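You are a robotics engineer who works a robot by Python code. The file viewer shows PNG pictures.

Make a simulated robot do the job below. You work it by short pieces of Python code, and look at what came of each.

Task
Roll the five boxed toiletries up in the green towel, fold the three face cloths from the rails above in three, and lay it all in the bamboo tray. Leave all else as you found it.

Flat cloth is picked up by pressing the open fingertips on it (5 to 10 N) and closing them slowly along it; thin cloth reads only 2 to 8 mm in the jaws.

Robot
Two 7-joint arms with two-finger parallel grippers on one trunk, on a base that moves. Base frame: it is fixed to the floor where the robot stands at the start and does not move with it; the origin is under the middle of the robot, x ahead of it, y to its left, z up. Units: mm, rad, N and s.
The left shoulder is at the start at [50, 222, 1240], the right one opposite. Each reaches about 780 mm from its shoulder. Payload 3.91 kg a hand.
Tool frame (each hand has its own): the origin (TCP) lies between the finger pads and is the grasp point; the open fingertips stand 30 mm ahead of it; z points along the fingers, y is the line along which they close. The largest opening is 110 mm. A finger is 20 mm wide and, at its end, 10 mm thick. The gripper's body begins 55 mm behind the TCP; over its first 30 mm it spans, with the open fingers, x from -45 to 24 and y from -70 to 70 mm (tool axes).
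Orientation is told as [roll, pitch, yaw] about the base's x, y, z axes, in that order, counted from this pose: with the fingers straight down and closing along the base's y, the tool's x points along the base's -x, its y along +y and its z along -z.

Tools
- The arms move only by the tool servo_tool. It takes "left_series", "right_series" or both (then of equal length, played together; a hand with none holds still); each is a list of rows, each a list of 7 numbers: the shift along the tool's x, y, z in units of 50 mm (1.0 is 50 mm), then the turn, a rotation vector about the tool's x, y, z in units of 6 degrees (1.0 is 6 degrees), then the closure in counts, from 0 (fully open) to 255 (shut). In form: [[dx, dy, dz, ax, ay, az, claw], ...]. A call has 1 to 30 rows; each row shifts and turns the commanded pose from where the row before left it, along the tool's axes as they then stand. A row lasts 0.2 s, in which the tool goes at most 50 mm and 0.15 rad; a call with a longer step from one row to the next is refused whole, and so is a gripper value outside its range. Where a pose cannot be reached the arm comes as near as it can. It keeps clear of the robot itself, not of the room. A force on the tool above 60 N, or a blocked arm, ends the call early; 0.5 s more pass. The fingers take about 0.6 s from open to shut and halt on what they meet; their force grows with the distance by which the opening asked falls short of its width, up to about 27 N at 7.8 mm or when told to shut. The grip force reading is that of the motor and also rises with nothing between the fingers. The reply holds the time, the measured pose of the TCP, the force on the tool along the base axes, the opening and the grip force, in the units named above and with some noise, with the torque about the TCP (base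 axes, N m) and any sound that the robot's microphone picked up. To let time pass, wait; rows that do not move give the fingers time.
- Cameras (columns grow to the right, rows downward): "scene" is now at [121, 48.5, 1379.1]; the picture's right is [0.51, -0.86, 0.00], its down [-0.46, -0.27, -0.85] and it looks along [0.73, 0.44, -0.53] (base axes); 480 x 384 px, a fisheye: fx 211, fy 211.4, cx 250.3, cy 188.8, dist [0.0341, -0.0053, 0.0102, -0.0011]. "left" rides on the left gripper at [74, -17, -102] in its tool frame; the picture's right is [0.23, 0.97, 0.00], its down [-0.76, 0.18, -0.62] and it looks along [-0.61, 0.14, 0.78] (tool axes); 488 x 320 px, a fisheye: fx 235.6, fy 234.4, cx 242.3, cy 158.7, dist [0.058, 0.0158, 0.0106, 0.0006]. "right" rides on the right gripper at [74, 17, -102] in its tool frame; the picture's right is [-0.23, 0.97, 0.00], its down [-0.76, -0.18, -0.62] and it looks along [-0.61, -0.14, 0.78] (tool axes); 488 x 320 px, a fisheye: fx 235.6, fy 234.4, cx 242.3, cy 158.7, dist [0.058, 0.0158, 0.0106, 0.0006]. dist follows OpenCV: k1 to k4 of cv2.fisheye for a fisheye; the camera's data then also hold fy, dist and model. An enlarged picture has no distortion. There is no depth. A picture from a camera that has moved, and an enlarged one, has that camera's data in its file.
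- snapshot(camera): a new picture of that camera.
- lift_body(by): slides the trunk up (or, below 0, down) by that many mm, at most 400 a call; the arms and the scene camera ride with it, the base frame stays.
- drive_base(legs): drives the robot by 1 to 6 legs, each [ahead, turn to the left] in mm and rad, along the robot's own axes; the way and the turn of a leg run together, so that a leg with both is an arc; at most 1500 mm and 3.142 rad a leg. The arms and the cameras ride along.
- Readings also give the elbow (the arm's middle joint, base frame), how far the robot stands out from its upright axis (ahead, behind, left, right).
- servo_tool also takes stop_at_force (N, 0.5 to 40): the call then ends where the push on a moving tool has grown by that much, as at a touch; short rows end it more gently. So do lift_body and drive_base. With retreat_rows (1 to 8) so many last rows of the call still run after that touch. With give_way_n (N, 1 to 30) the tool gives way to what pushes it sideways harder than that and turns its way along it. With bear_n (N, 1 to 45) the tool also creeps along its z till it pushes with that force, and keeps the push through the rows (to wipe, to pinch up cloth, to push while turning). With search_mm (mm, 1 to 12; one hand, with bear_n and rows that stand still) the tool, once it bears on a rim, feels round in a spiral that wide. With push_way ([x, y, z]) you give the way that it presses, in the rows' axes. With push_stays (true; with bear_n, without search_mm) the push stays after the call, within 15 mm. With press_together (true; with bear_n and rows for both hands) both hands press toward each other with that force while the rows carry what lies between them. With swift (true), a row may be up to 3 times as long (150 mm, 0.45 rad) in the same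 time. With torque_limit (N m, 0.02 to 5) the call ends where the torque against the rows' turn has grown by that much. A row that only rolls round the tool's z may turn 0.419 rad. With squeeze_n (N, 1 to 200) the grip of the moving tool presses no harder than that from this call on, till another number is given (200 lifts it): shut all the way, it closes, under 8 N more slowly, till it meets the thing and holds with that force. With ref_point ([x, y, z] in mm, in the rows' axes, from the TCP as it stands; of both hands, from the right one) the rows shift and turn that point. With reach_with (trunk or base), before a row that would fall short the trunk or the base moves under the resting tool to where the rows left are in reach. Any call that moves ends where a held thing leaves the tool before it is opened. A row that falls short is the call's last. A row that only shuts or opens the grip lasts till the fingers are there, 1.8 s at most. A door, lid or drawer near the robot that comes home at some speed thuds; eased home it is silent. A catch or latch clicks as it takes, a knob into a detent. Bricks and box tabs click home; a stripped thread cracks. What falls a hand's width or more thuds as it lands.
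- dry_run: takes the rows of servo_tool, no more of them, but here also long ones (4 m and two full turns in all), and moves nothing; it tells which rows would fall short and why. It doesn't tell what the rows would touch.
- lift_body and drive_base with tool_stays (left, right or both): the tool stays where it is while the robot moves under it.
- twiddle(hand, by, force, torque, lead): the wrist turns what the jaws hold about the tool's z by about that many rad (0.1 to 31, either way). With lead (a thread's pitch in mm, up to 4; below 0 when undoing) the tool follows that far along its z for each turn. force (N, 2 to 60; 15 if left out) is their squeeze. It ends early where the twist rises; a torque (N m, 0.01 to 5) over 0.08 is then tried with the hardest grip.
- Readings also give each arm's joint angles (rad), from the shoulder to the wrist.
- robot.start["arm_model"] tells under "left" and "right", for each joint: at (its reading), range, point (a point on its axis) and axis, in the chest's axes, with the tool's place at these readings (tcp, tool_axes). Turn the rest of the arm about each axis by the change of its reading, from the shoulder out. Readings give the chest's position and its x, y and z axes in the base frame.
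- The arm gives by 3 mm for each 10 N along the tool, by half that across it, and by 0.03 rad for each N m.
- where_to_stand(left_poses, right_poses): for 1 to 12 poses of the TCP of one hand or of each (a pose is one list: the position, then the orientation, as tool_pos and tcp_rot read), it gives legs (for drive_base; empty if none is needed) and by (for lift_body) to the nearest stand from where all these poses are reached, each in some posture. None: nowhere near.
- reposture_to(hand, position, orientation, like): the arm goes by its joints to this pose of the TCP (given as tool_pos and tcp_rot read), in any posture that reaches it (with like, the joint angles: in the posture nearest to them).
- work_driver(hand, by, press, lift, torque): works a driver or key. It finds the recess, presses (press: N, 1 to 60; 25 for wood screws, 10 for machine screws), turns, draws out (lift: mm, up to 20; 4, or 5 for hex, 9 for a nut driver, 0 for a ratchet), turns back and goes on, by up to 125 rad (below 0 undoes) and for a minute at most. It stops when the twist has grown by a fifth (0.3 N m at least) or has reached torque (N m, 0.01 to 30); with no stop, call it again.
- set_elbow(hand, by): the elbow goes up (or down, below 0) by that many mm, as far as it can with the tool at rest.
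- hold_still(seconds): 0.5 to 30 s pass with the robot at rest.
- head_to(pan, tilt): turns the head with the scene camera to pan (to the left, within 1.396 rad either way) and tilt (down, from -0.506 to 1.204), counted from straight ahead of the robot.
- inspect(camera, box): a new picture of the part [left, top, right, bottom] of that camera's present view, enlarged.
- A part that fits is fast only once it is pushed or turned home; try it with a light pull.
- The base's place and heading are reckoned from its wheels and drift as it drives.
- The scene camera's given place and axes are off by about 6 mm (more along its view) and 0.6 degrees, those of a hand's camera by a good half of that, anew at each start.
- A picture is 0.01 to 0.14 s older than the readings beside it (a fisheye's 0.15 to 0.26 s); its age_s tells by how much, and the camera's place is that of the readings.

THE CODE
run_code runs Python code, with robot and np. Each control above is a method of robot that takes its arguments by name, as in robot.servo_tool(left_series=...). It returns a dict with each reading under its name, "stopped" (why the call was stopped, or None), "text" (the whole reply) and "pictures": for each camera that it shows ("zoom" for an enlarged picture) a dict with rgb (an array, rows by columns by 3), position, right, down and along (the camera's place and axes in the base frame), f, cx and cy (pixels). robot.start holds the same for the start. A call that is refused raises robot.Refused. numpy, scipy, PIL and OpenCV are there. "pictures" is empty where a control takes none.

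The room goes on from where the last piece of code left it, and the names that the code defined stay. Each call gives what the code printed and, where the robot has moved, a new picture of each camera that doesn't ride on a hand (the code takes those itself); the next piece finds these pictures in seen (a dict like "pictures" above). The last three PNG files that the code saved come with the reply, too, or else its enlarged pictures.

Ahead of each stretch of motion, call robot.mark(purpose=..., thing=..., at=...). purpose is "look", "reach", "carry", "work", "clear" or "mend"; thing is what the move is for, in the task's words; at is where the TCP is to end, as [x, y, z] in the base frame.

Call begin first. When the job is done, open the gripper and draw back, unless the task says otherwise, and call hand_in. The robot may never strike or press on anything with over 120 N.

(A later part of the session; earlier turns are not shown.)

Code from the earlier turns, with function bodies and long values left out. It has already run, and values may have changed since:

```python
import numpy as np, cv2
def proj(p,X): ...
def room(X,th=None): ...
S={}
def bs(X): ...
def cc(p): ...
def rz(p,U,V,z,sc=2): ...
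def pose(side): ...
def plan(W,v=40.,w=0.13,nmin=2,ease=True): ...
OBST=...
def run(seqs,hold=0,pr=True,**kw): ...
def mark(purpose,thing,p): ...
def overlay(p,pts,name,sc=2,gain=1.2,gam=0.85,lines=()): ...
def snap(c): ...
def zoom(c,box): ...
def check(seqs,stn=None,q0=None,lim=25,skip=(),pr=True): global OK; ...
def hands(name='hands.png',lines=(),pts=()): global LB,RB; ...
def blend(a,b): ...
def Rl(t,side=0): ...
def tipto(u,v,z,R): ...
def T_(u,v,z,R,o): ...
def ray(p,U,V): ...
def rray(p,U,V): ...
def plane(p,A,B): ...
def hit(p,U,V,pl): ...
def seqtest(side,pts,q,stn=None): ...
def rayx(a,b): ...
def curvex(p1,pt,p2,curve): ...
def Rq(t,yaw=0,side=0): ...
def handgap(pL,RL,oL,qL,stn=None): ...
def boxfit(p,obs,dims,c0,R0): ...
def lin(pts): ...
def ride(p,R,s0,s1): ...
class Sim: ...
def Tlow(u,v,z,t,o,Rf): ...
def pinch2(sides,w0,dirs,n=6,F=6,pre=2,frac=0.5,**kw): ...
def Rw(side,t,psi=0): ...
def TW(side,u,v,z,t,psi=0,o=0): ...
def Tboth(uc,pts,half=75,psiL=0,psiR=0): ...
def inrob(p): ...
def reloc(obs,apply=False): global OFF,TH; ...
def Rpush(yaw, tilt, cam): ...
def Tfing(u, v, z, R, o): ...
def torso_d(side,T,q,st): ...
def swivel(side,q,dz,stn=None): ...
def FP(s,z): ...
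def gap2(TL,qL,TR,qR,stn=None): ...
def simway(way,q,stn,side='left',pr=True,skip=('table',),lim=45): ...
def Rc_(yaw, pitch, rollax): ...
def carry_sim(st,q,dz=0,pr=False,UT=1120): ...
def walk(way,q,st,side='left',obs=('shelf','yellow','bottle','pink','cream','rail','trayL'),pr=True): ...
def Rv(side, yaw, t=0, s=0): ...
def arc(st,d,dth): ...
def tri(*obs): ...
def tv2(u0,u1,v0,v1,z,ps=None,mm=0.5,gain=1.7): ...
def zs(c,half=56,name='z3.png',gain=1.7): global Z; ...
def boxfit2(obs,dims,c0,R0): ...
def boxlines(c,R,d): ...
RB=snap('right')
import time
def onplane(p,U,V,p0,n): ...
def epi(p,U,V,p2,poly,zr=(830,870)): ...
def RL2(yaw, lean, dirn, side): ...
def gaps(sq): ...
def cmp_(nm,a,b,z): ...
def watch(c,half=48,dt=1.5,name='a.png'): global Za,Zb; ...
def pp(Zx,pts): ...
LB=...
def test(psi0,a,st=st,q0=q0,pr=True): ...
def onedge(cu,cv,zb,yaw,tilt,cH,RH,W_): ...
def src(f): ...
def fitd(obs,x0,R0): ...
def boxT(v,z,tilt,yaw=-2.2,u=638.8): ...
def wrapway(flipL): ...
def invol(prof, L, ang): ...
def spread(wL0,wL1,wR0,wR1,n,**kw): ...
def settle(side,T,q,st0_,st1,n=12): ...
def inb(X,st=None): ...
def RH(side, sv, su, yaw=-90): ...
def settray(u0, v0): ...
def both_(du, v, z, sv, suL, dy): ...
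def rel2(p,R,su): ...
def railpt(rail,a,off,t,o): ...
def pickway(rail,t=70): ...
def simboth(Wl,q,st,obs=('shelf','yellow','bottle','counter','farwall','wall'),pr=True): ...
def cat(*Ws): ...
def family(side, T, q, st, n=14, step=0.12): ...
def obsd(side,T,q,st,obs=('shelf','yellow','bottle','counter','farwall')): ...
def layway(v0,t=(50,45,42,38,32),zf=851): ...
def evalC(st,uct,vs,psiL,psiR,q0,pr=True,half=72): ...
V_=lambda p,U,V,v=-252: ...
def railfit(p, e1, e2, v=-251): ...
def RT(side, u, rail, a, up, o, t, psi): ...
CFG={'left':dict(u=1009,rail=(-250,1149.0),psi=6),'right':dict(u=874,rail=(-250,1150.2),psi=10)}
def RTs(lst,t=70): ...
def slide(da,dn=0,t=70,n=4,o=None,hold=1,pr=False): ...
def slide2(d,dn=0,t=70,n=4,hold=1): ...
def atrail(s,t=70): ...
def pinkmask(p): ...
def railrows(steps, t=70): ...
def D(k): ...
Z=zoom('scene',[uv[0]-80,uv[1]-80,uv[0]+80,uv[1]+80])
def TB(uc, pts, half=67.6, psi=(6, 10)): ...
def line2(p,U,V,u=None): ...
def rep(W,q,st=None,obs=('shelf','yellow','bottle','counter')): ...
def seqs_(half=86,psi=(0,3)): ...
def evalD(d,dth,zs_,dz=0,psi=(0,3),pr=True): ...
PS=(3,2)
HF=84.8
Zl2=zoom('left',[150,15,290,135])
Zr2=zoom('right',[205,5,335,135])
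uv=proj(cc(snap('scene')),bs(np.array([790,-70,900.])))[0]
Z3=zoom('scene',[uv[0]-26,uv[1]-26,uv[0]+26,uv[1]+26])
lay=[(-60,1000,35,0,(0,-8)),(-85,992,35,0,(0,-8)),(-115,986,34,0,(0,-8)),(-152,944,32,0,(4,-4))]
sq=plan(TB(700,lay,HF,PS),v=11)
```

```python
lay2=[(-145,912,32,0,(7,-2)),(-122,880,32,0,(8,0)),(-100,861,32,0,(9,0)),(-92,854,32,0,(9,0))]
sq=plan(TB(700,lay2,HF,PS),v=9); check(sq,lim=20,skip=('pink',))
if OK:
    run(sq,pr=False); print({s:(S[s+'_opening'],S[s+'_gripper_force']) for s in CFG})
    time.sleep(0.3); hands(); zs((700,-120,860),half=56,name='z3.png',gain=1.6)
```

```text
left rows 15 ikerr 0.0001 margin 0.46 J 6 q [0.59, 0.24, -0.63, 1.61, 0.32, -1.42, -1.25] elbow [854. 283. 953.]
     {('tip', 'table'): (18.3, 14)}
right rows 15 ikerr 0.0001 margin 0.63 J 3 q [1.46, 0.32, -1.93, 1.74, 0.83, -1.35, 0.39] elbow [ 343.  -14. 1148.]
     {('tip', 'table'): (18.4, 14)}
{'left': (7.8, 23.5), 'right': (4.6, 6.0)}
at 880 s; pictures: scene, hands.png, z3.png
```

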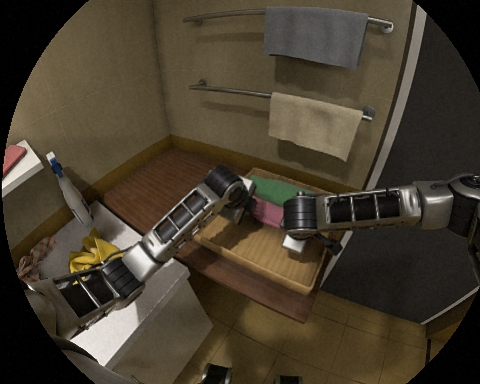

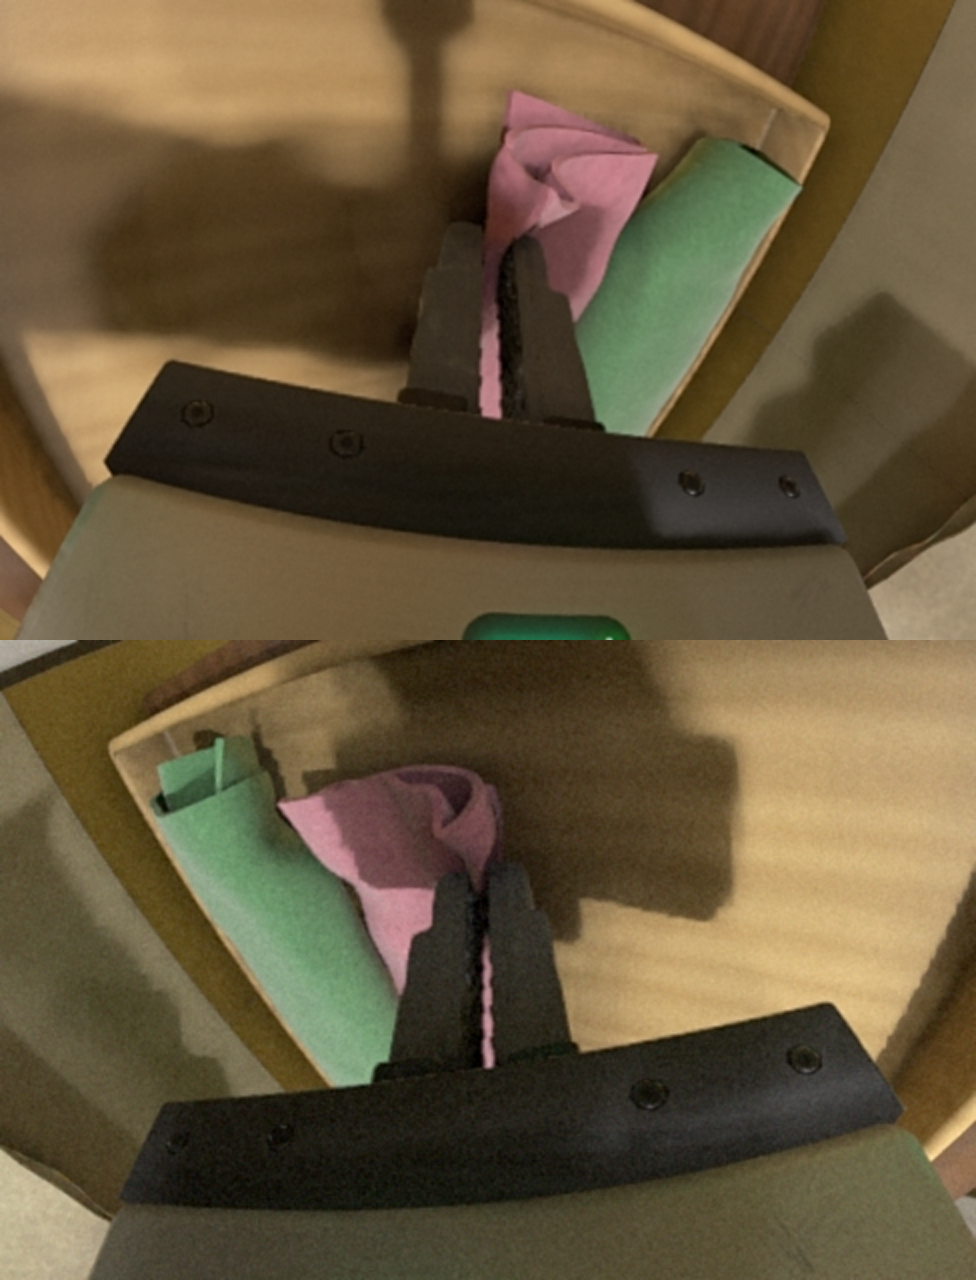

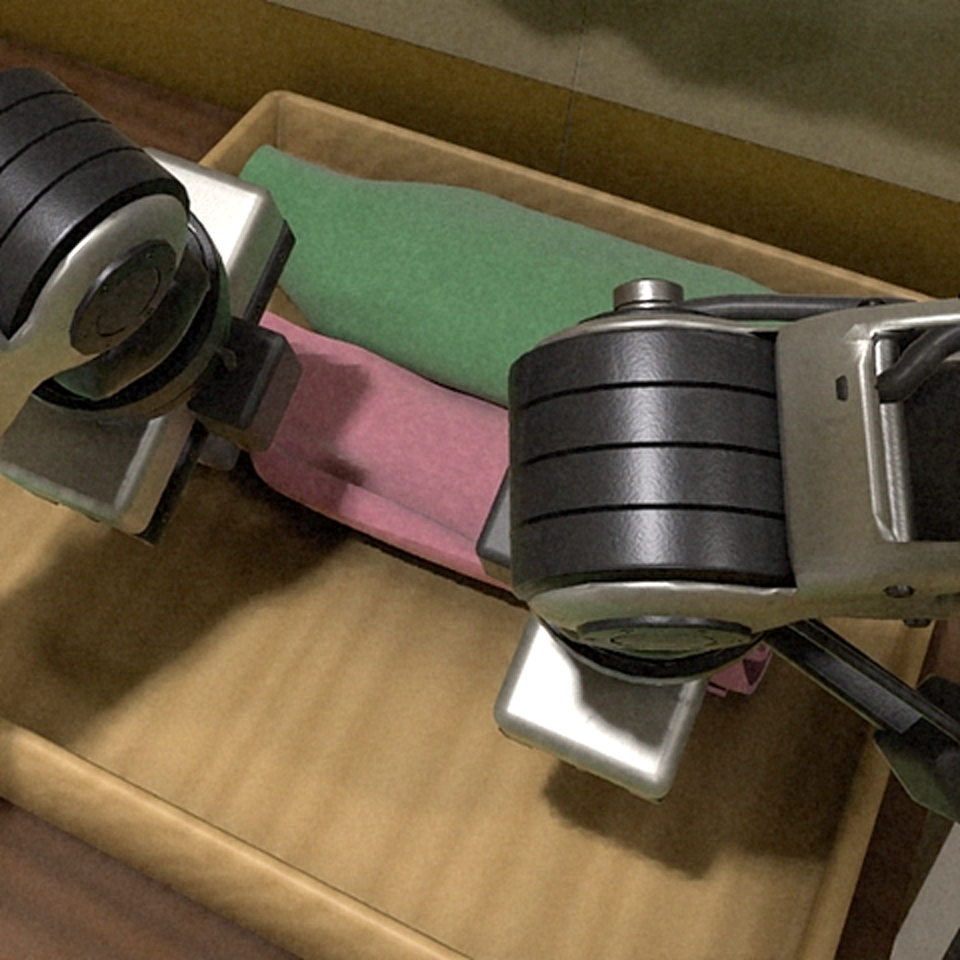

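```python
rel=[(-89,854,30,16,(9,0)),(-86,858,30,34,(9,0)),(-82,885,32,44,(6,0)),(-85,930,40,48,(2,0)),(-105,1010,55,50,(0,0))]
sq=plan(TB(700,rel,HF,PS),v=[1.6,2.5,12,22,30]); check(sq,lim=15,skip=('pink',))
if OK:
    mark('clear','pink face cloth',sq['left'][-1][0]); run(sq,pr=False); print(S['left_opening'],S['right_opening'])
    time.sleep(0.5); hands(); zs((700,-120,860),half=56,name='z3.png',gain=1.6)
```

```text
left rows 12 ikerr 0.0001 margin 0.49 J 6 q [0.63, 0.3, -0.55, 1.96, 0.26, -1.41, -1.17] elbow [874. 283. 963.]
     {('tip', 'table'): (13.7, 2)}
right rows 12 ikerr 0.0001 margin 0.35 J 6 q [1.74, 0.31, -1.91, 1.97, 0.73, -1.66, 0.49] elbow [ 348.  -13. 1226.]
     {('tip', 'table'): (13.7, 2)}
48.6 48.6
at 883 s; pictures: scene, hands.png, z3.png
```

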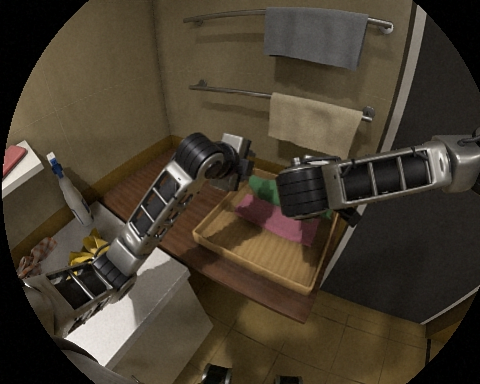

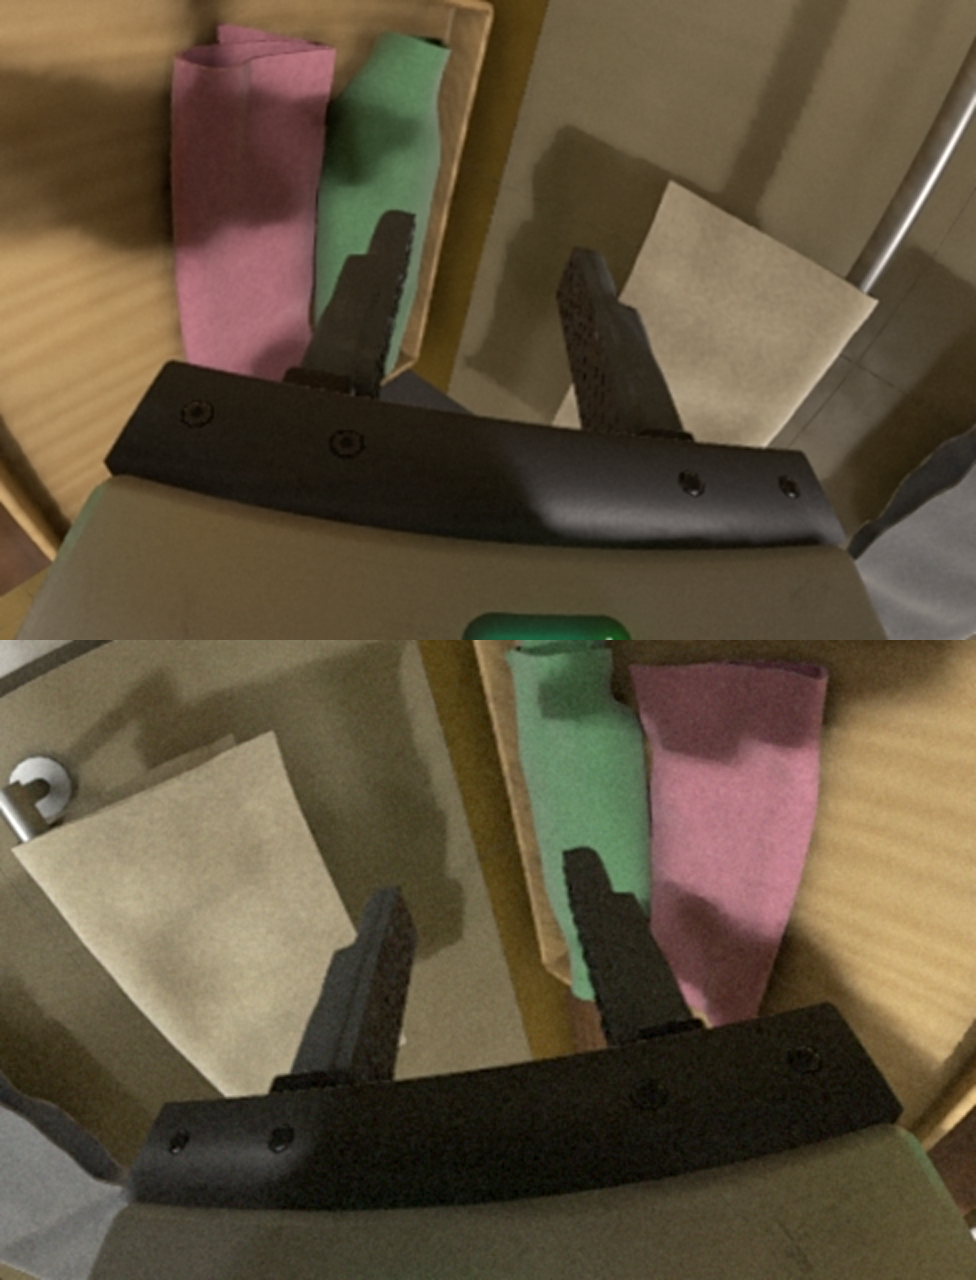

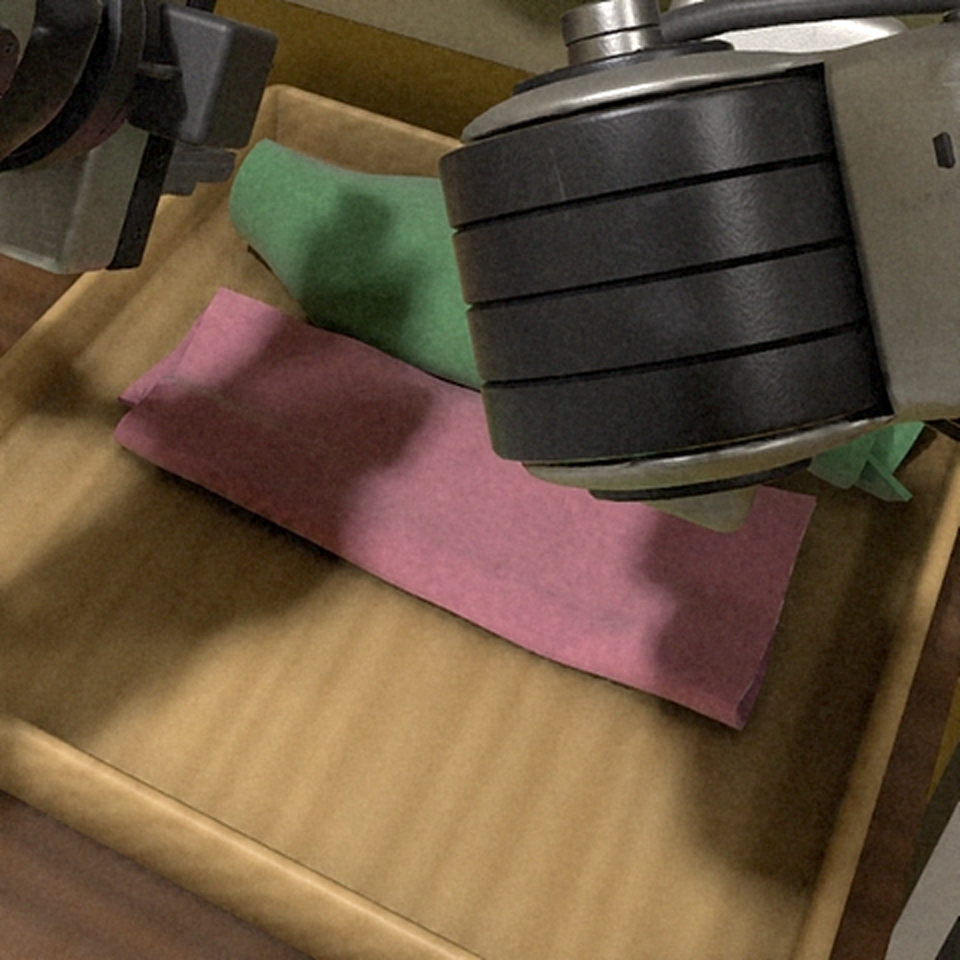

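```python
print('L: F1',tri((LB,174,60),(Z,114,436)),'top corner',tri((LB,335,48),(Z,222,288)),'hem',tri((LB,220,25),(Z,118,399)))
print('R: F1',tri((RB,828,30),(Z,742,728)),'top corner',tri((RB,630,24),(Z,816,497)))
print('near',[rz(LB,U,V,846).round(0).tolist() for U,V in[(173,120),(175,250),(183,345)]],[rz(RB,U,V,846).round(0).tolist() for U,V in[(820,120),(800,250),(770,350)]])
Zl2=zoom('left',[75,0,185,60]); overlay(Zl2,[],'a.png',gain=1.8); Zr2=zoom('right',[305,0,425,60]); overlay(Zr2,[],'b.png',gain=2.4)
ZC=zs((675,-245,1090),half=56,name='z3.png',gain=1.5)
```

```text
L: F1 (array([818.8, -74.1, 852.7]), np.float64(0.5)) top corner (array([ 823.2, -164.3,  855.4]), np.float64(0.2)) hem (array([ 833.3, -100.4,  842.9]), np.float64(1.3))
R: F1 (array([575.7, -67.1, 846.2]), np.float64(1.3)) top corner (array([ 579.8, -181.8,  841.3]), np.float64(1.3))
near [[790.0, -76.0, 846.0], [720.0, -70.0, 846.0], [657.0, -65.0, 846.0]] [[615.0, -66.0, 846.0], [687.0, -66.0, 846.0], [767.0, -70.0, 846.0]]
at 883 s; pictures: a.png, b.png, z3.png
```

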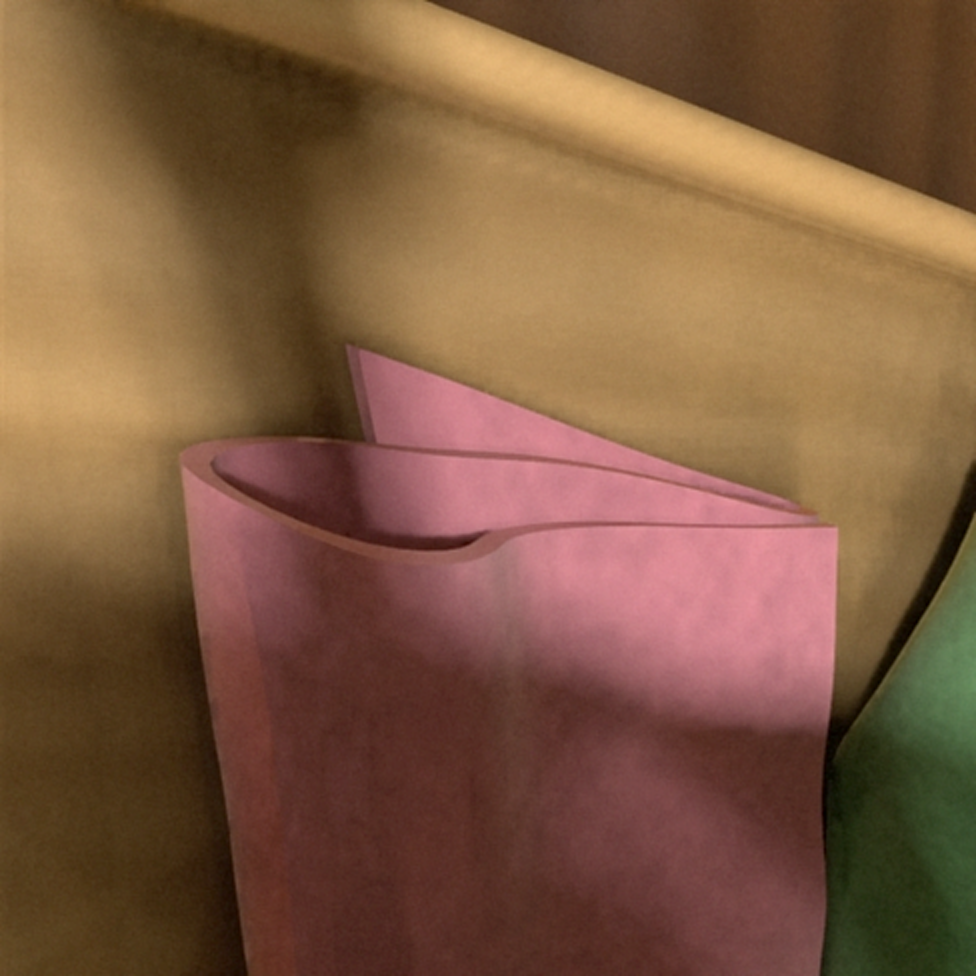

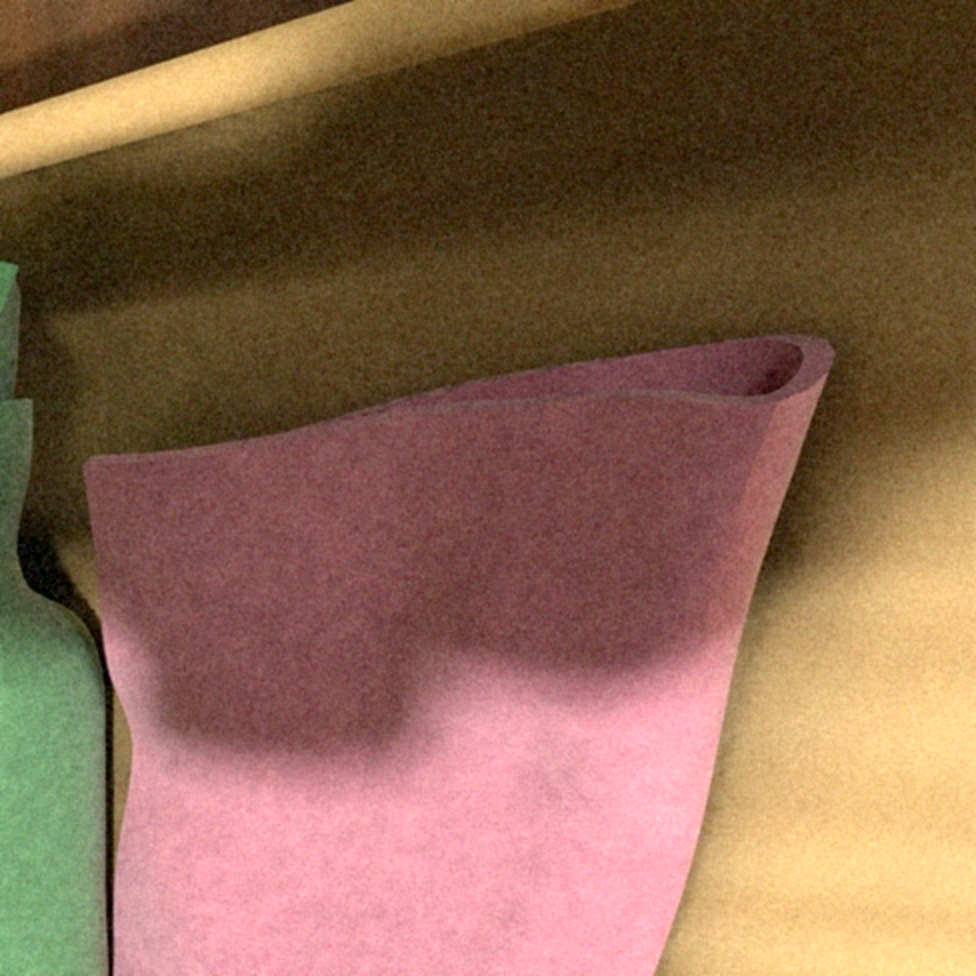

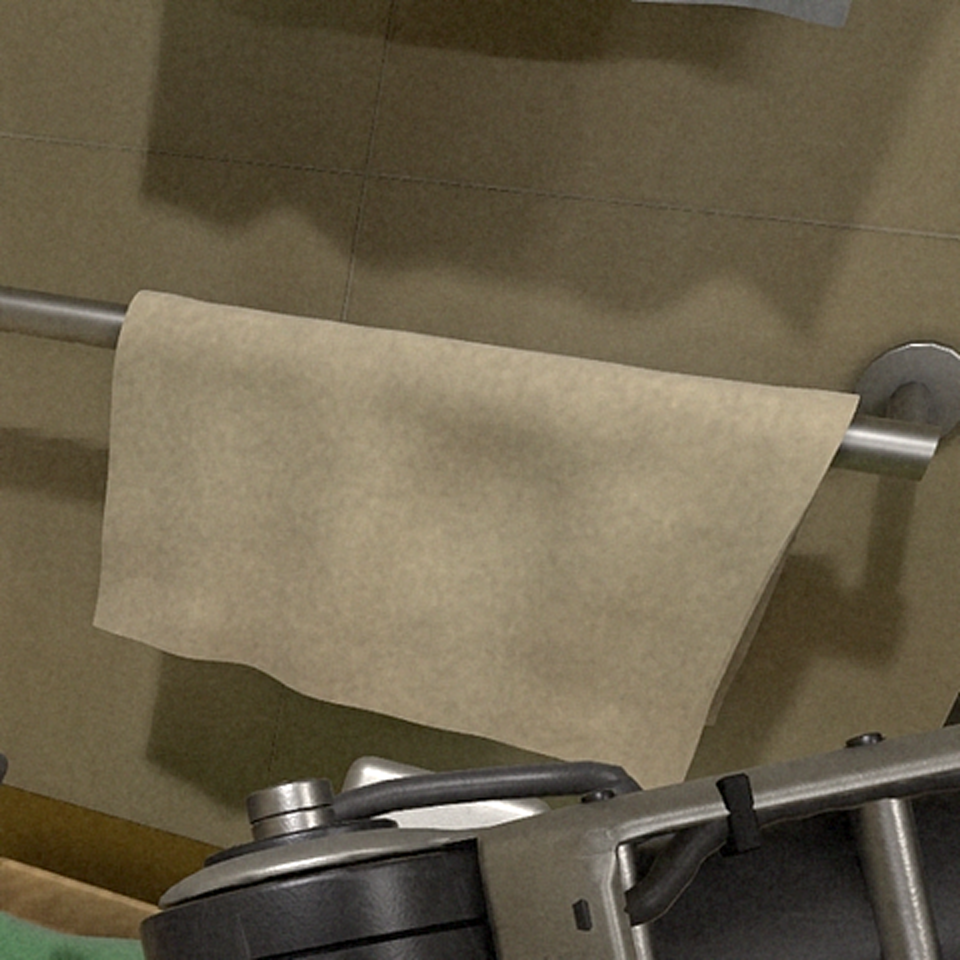

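```python
print('front L',tri((LB,669,181),(ZC,94,624)),'top L',tri((LB,877,301),(ZC,140,291)),'top R',tri((RB,14,209),(ZC,857,396)),'back R',tri((RB,234,95),(ZC,713,724)),'front R',V_(RB,274,92,-238))
def rail3(obs):
    A=[];b=[]
    for p,e1,e2 in obs:
        ls=[]
        for U,V in(e1,e2):
            a,d=rray(p,U,V); d2=d[1:]/np.linalg.norm(d[1:]); n=np.array([-d2[1],d2[0]]); n=n if n[1]>0 else -n; ls.append((n,n@a[1:]))
        A.append((ls[0][0]+ls[1][0])/2); b.append((ls[0][1]+ls[1][1])/2)
    return np.linalg.lstsq(np.array(A),np.array(b),rcond=None)[0].round(1)
Zl=zoom('left',[410,70,470,160]); overlay(Zl,[],'a.png',gain=1.4); Zr=zoom('right',[0,50,60,120]); overlay(Zr,[],'b.png',gain=1.6);
```

```text
front L (array([ 798.5, -246. , 1033.7]), np.float64(1.0)) top L (array([ 791.1, -251.9, 1163.8]), np.float64(1.5)) top R (array([ 551.6, -250.9, 1165.7]), np.float64(1.6)) back R (array([ 556.6, -268.1, 1043.2]), np.float64(1.5)) front R [ 559.9 -238.  1027.9]
at 883 s; pictures: a.png, b.png
```

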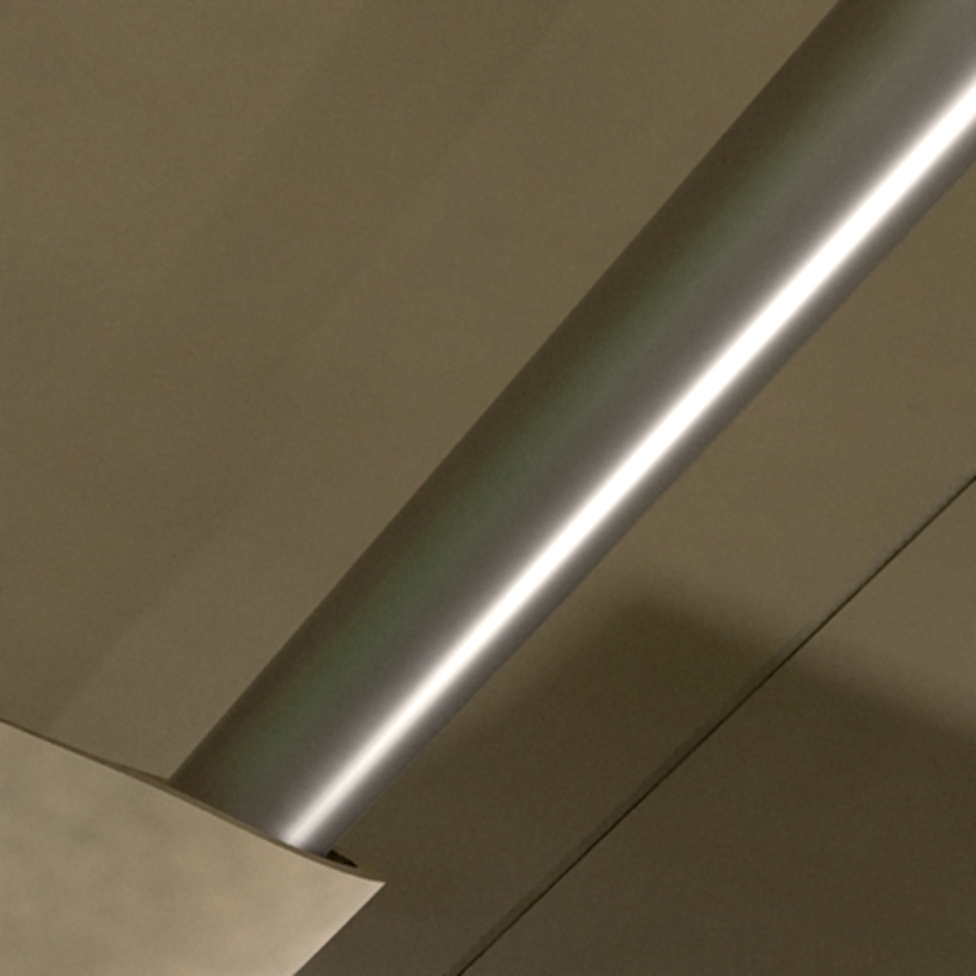

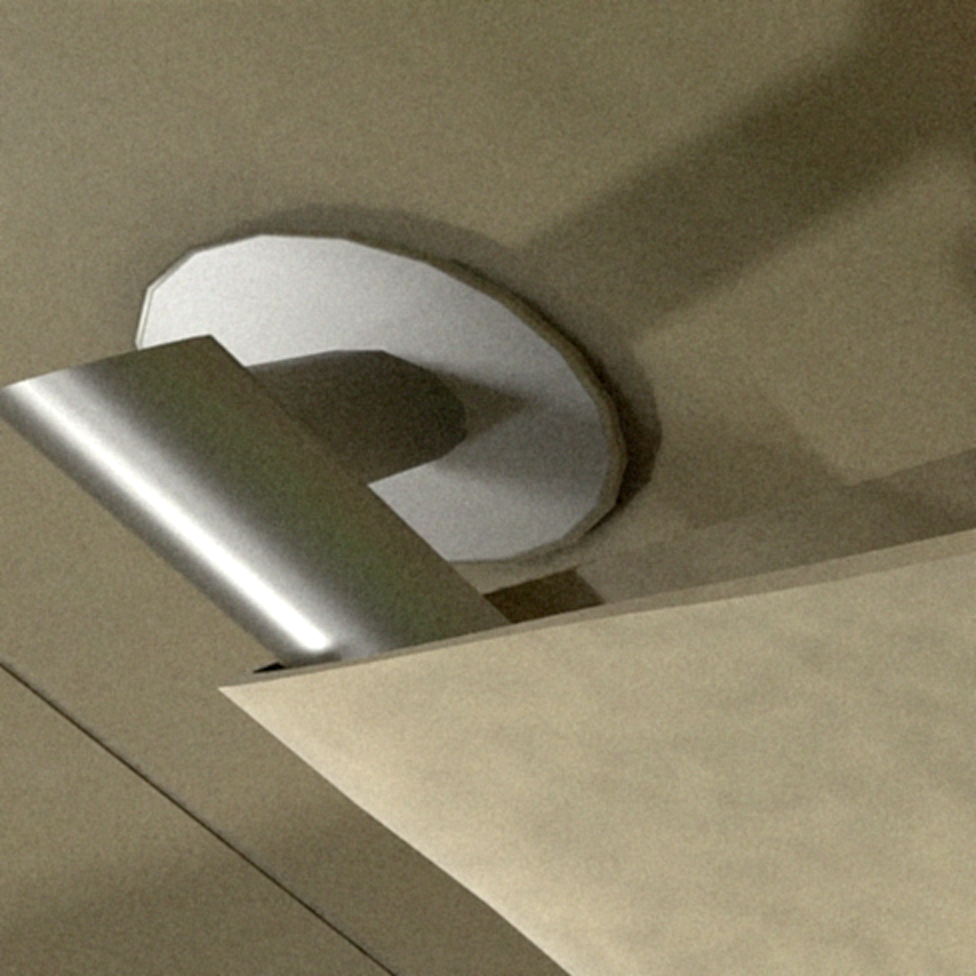

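```python
print('L',rail3([(Zl,(260,672),(410,765)),(ZC,(90,297),(90,343))]),'R',rail3([(Zr,(160,552),(400,512)),(ZC,(880,420),(872,471))]))
for v in(-249,-252): print(v,railfit(Zl,(260,672),(410,765),v),railfit(Zr,(160,552),(400,512),v))
OBST.pop('pink',None); OBST['cream']=([550,-272,1025],[798,-234,1166])
CFG={'left':dict(u=759,rail=(-251,1149.5),psi=3),'right':dict(u=589,rail=(-251,1149.5),psi=2)}
W=RTs([(-100,15,52),(-35,24,52)])
sq=plan(W,v=[32,22]); check(sq,lim=40); print(gaps(sq))
W2=RTs([(-100,15,52),(-35,24,52),(40,24,52),(40,31,40),(6,31,40),(-20,3,6),(-120,3,6)])
check(plan(W2,v=20),lim=30,skip=('cream',));
```

```text
L [-257.  1150.7] R [-249.4 1152.7]
-249 (np.float64(1148.5), np.float64(7.8)) (np.float64(1152.7), np.float64(7.8))
-252 (np.float64(1149.4), np.float64(7.9)) (np.float64(1153.6), np.float64(7.9))
left rows 10 ikerr 0.0 margin 0.47 J 6 q [1.01, 0.07, -0.56, 1.57, 0.2, -1.23, -1.19] elbow [ 837.  186. 1044.]
     {('tip', 'cream'): (19.2, 9), ('tip', 'rail'): (28.8, 9)}
right rows 10 ikerr 0.0 margin 0.29 J 6 q [1.96, 0.46, -1.88, 1.8, 0.65, -1.49, 0.2] elbow [ 297.    1. 1285.]
     {('tip', 'cream'): (19.4, 9), ('tip', 'rail'): (29.0, 9)}
(74, 'wrist', 'wrist')
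left rows 26 ikerr 0.0 margin 0.36 J 2 q [0.97, 0.15, -0.52, 1.92, 0.24, -1.5, -1.15] elbow [ 857.  201. 1034.]
     {('tip', 'rail'): (-4.7, 18), ('fing', 'rail'): (6.7, 17), ('tip', 'wall'): (10.3, 16), ('bar', 'grey'): (27.9, 16), ('car', 'grey'): (28.4, 17)}
right rows 26 ikerr 0.0 margin 0.29 J 6 q [2.05, 0.43, -1.79, 2.02, 0.78, -1.72, 0.27] elbow [ 302.   11. 1312.]
     {('tip', 'rail'): (-4.5, 18), ('tip', 'wall'): (10.5, 16), ('fing', 'rail'): (6.7, 17), ('bar', 'grey'): (27.9, 16), ('car', 'grey'): (28.6, 16)}
at 883 s; pictures: none, as the robot has not moved
```

```python
check(sq,lim=10,pr=False)
if OK:
    mark('reach','cream face cloth',RT('left',759,(-251,1149.5),38,24,50,70,3)[0]); run(sq,hold=1)
    time.sleep(0.3); hands(); ZC=zs((675,-245,1090),half=56,name='z3.png',gain=1.5)
```

```text
t=885.1 stopped=None base=[159.0, 616.9, -0.613] chest z=1186.5
left: p=[ 757.1  -188.86 1170.2 ] z=[0.05, -0.94, -0.34] y=[-0.0, -0.34, 0.94] F=[ 1.38  0.73 -2.2 ] open=51.6 gf=0.0 elbow=[ 837.  186. 1045.]
     q=[1.02, 0.07, -0.56, 1.57, 0.2, -1.23, -1.19]
right: p=[ 587.56 -189.11 1169.  ] z=[0.04, -0.94, -0.35] y=[0.0, 0.35, -0.94] F=[ 2.58  0.86 -3.1 ] open=51.6 gf=0.1 elbow=[ 297.    0. 1286.]
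     q=[1.96, 0.46, -1.89, 1.81, 0.66, -1.49, 0.2]
  | left joints allow a turn about the tool's z of: [3.665, -1.396] | right joints allow a turn about the tool's z of: [4.189, -3.665] | stops so far: 3
   err {'left': [-0.3, 0.4, 0.4], 'right': [-0.4, 0.1, -0.8]}
at 885 s; pictures: scene, hands.png, z3.png
```

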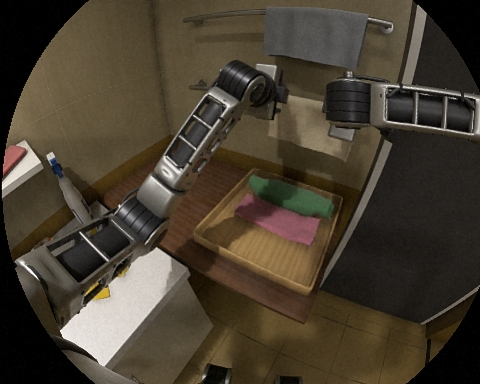

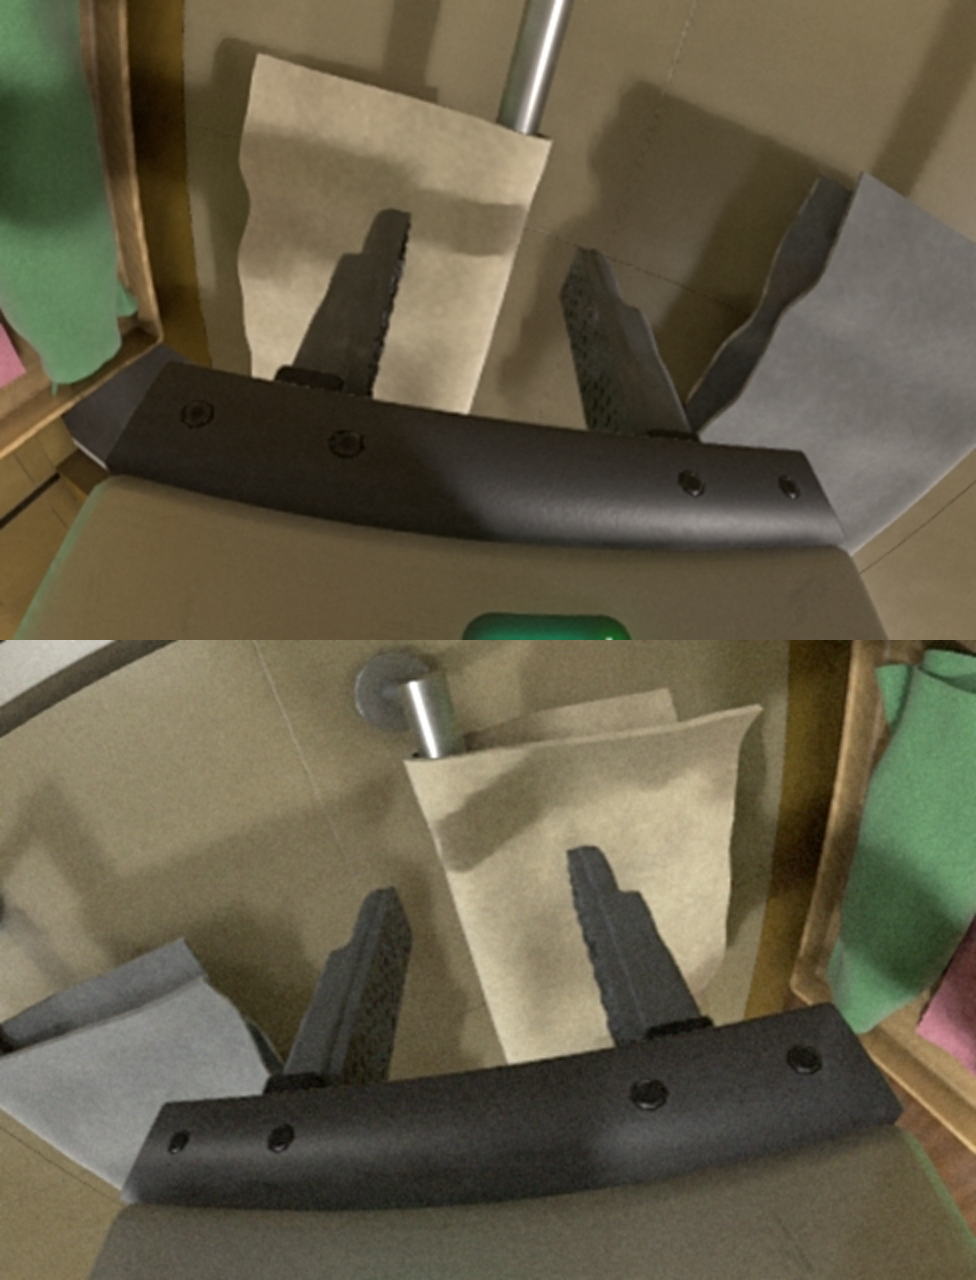

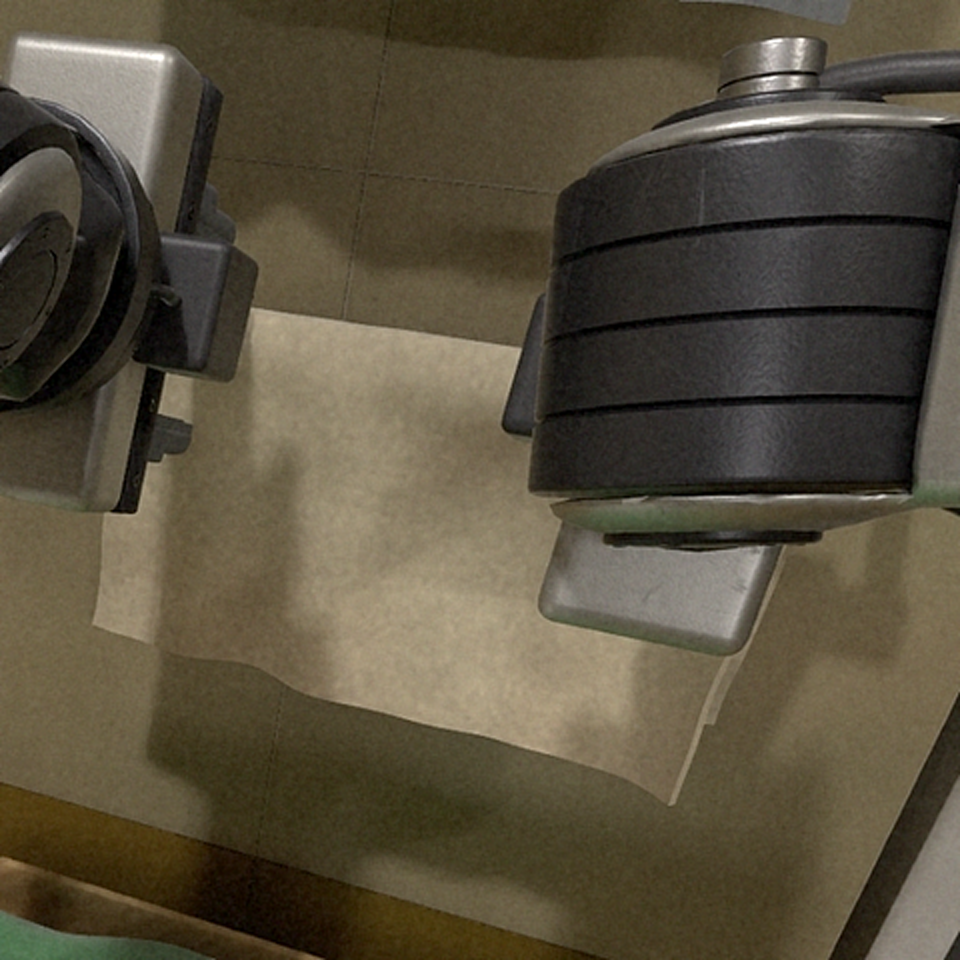

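```python
Zl0,Zr0=Zl,Zr
Zl=zoom('left',[235,10,300,75]); overlay(Zl,[],'a.png',gain=1.3); Zr=zoom('right',[185,5,250,70]); overlay(Zr,[],'b.png',gain=1.4)
print('front L',tri((LB,258,54),(ZC,94,624)),'front R',tri((RB,761,67),(ZC,673,805)),'back R',tri((RB,667,48),(ZC,713,724)))
```

```text
front L (array([ 798.4, -244.9, 1035.2]), np.float64(0.2)) front R (array([ 560.5, -227.7, 1027.4]), np.float64(1.6)) back R (array([ 556.7, -273.1, 1038.9]), np.float64(1.6))
at 885 s; pictures: a.png, b.png
```

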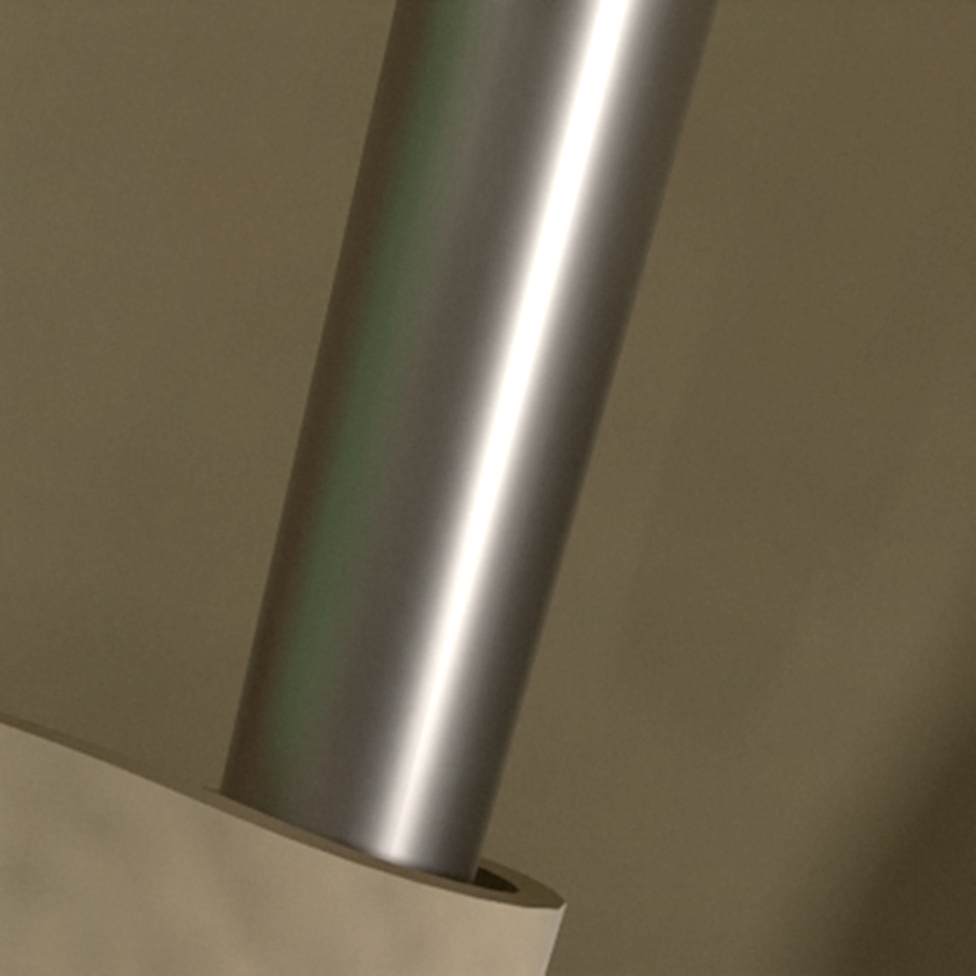

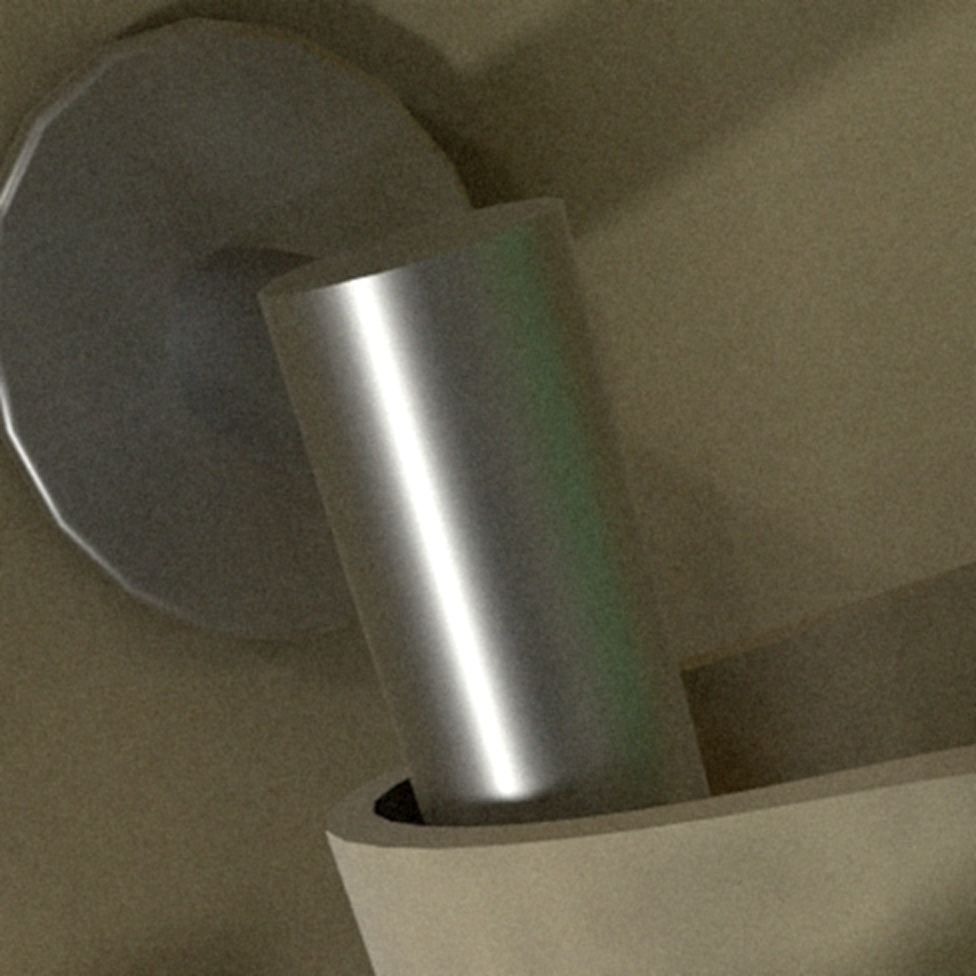

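```python
print('L',rail3([(Zl0,(260,672),(410,765)),(Zl,(240,710),(500,775))]),'R',rail3([(Zr0,(160,552),(400,512)),(Zr,(385,715),(680,670))]))
for v in(-249,-252): print(v,railfit(Zl,(240,710),(500,775),v),railfit(Zl,(395,5),(715,5),v),railfit(Zr,(385,715),(680,670),v),railfit(Zr,(262,300),(565,205),v))
```

```text
L [-255.9 1150.4] R [-247.1 1151.9]
-249 (np.float64(1151.9), np.float64(7.5)) (np.float64(1152.0), np.float64(7.6)) (np.float64(1151.4), np.float64(8.1)) (np.float64(1151.2), np.float64(7.9))
-252 (np.float64(1151.2), np.float64(7.6)) (np.float64(1151.3), np.float64(7.7)) (np.float64(1150.8), np.float64(8.3)) (np.float64(1150.6), np.float64(8.1))
at 885 s; pictures: none, as the robot has not moved
```

```python
for s in CFG: CFG[s]['rail']=(-251,1151.0)
W=RTs([(0,25,50),(30,25,46),(38,25,39),(38,27.5,36)])
sq=plan(W,v=[13,10,5,2]); check(sq,lim=12,skip=('cream','rail'))
F0={s:room(S[s+'_wrist_force']) for s in CFG}
if OK:
    run(sq,hold=2,pr=False); print([atrail(s) for s in CFG],S['left_opening'],S['right_opening'],{s:(room(S[s+'_wrist_force'])-F0[s]).round(1) for s in CFG})
    time.sleep(0.4); hands(); ZC=zs((675,-245,1090),half=56,name='z3.png',gain=1.5)
```

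```text
left rows 11 ikerr 0.0 margin 0.37 J 2 q [1.15, -0.04, -0.57, 1.15, 0.2, -0.98, -1.22] elbow [ 812.  160. 1081.]
     {}
right rows 11 ikerr 0.0 margin 0.54 J 6 q [1.9, 0.43, -1.92, 1.53, 0.62, -1.28, 0.11] elbow [ 307.   -5. 1269.]
     {}
[(38.7, 27.0), (38.5, 26.5)] 37.5 35.4 {'left': array([-0.5,  2.8, -4.6]), 'right': array([-1. ,  0.5, -4.4])}
at 888 s; pictures: scene, hands.png, z3.png
```

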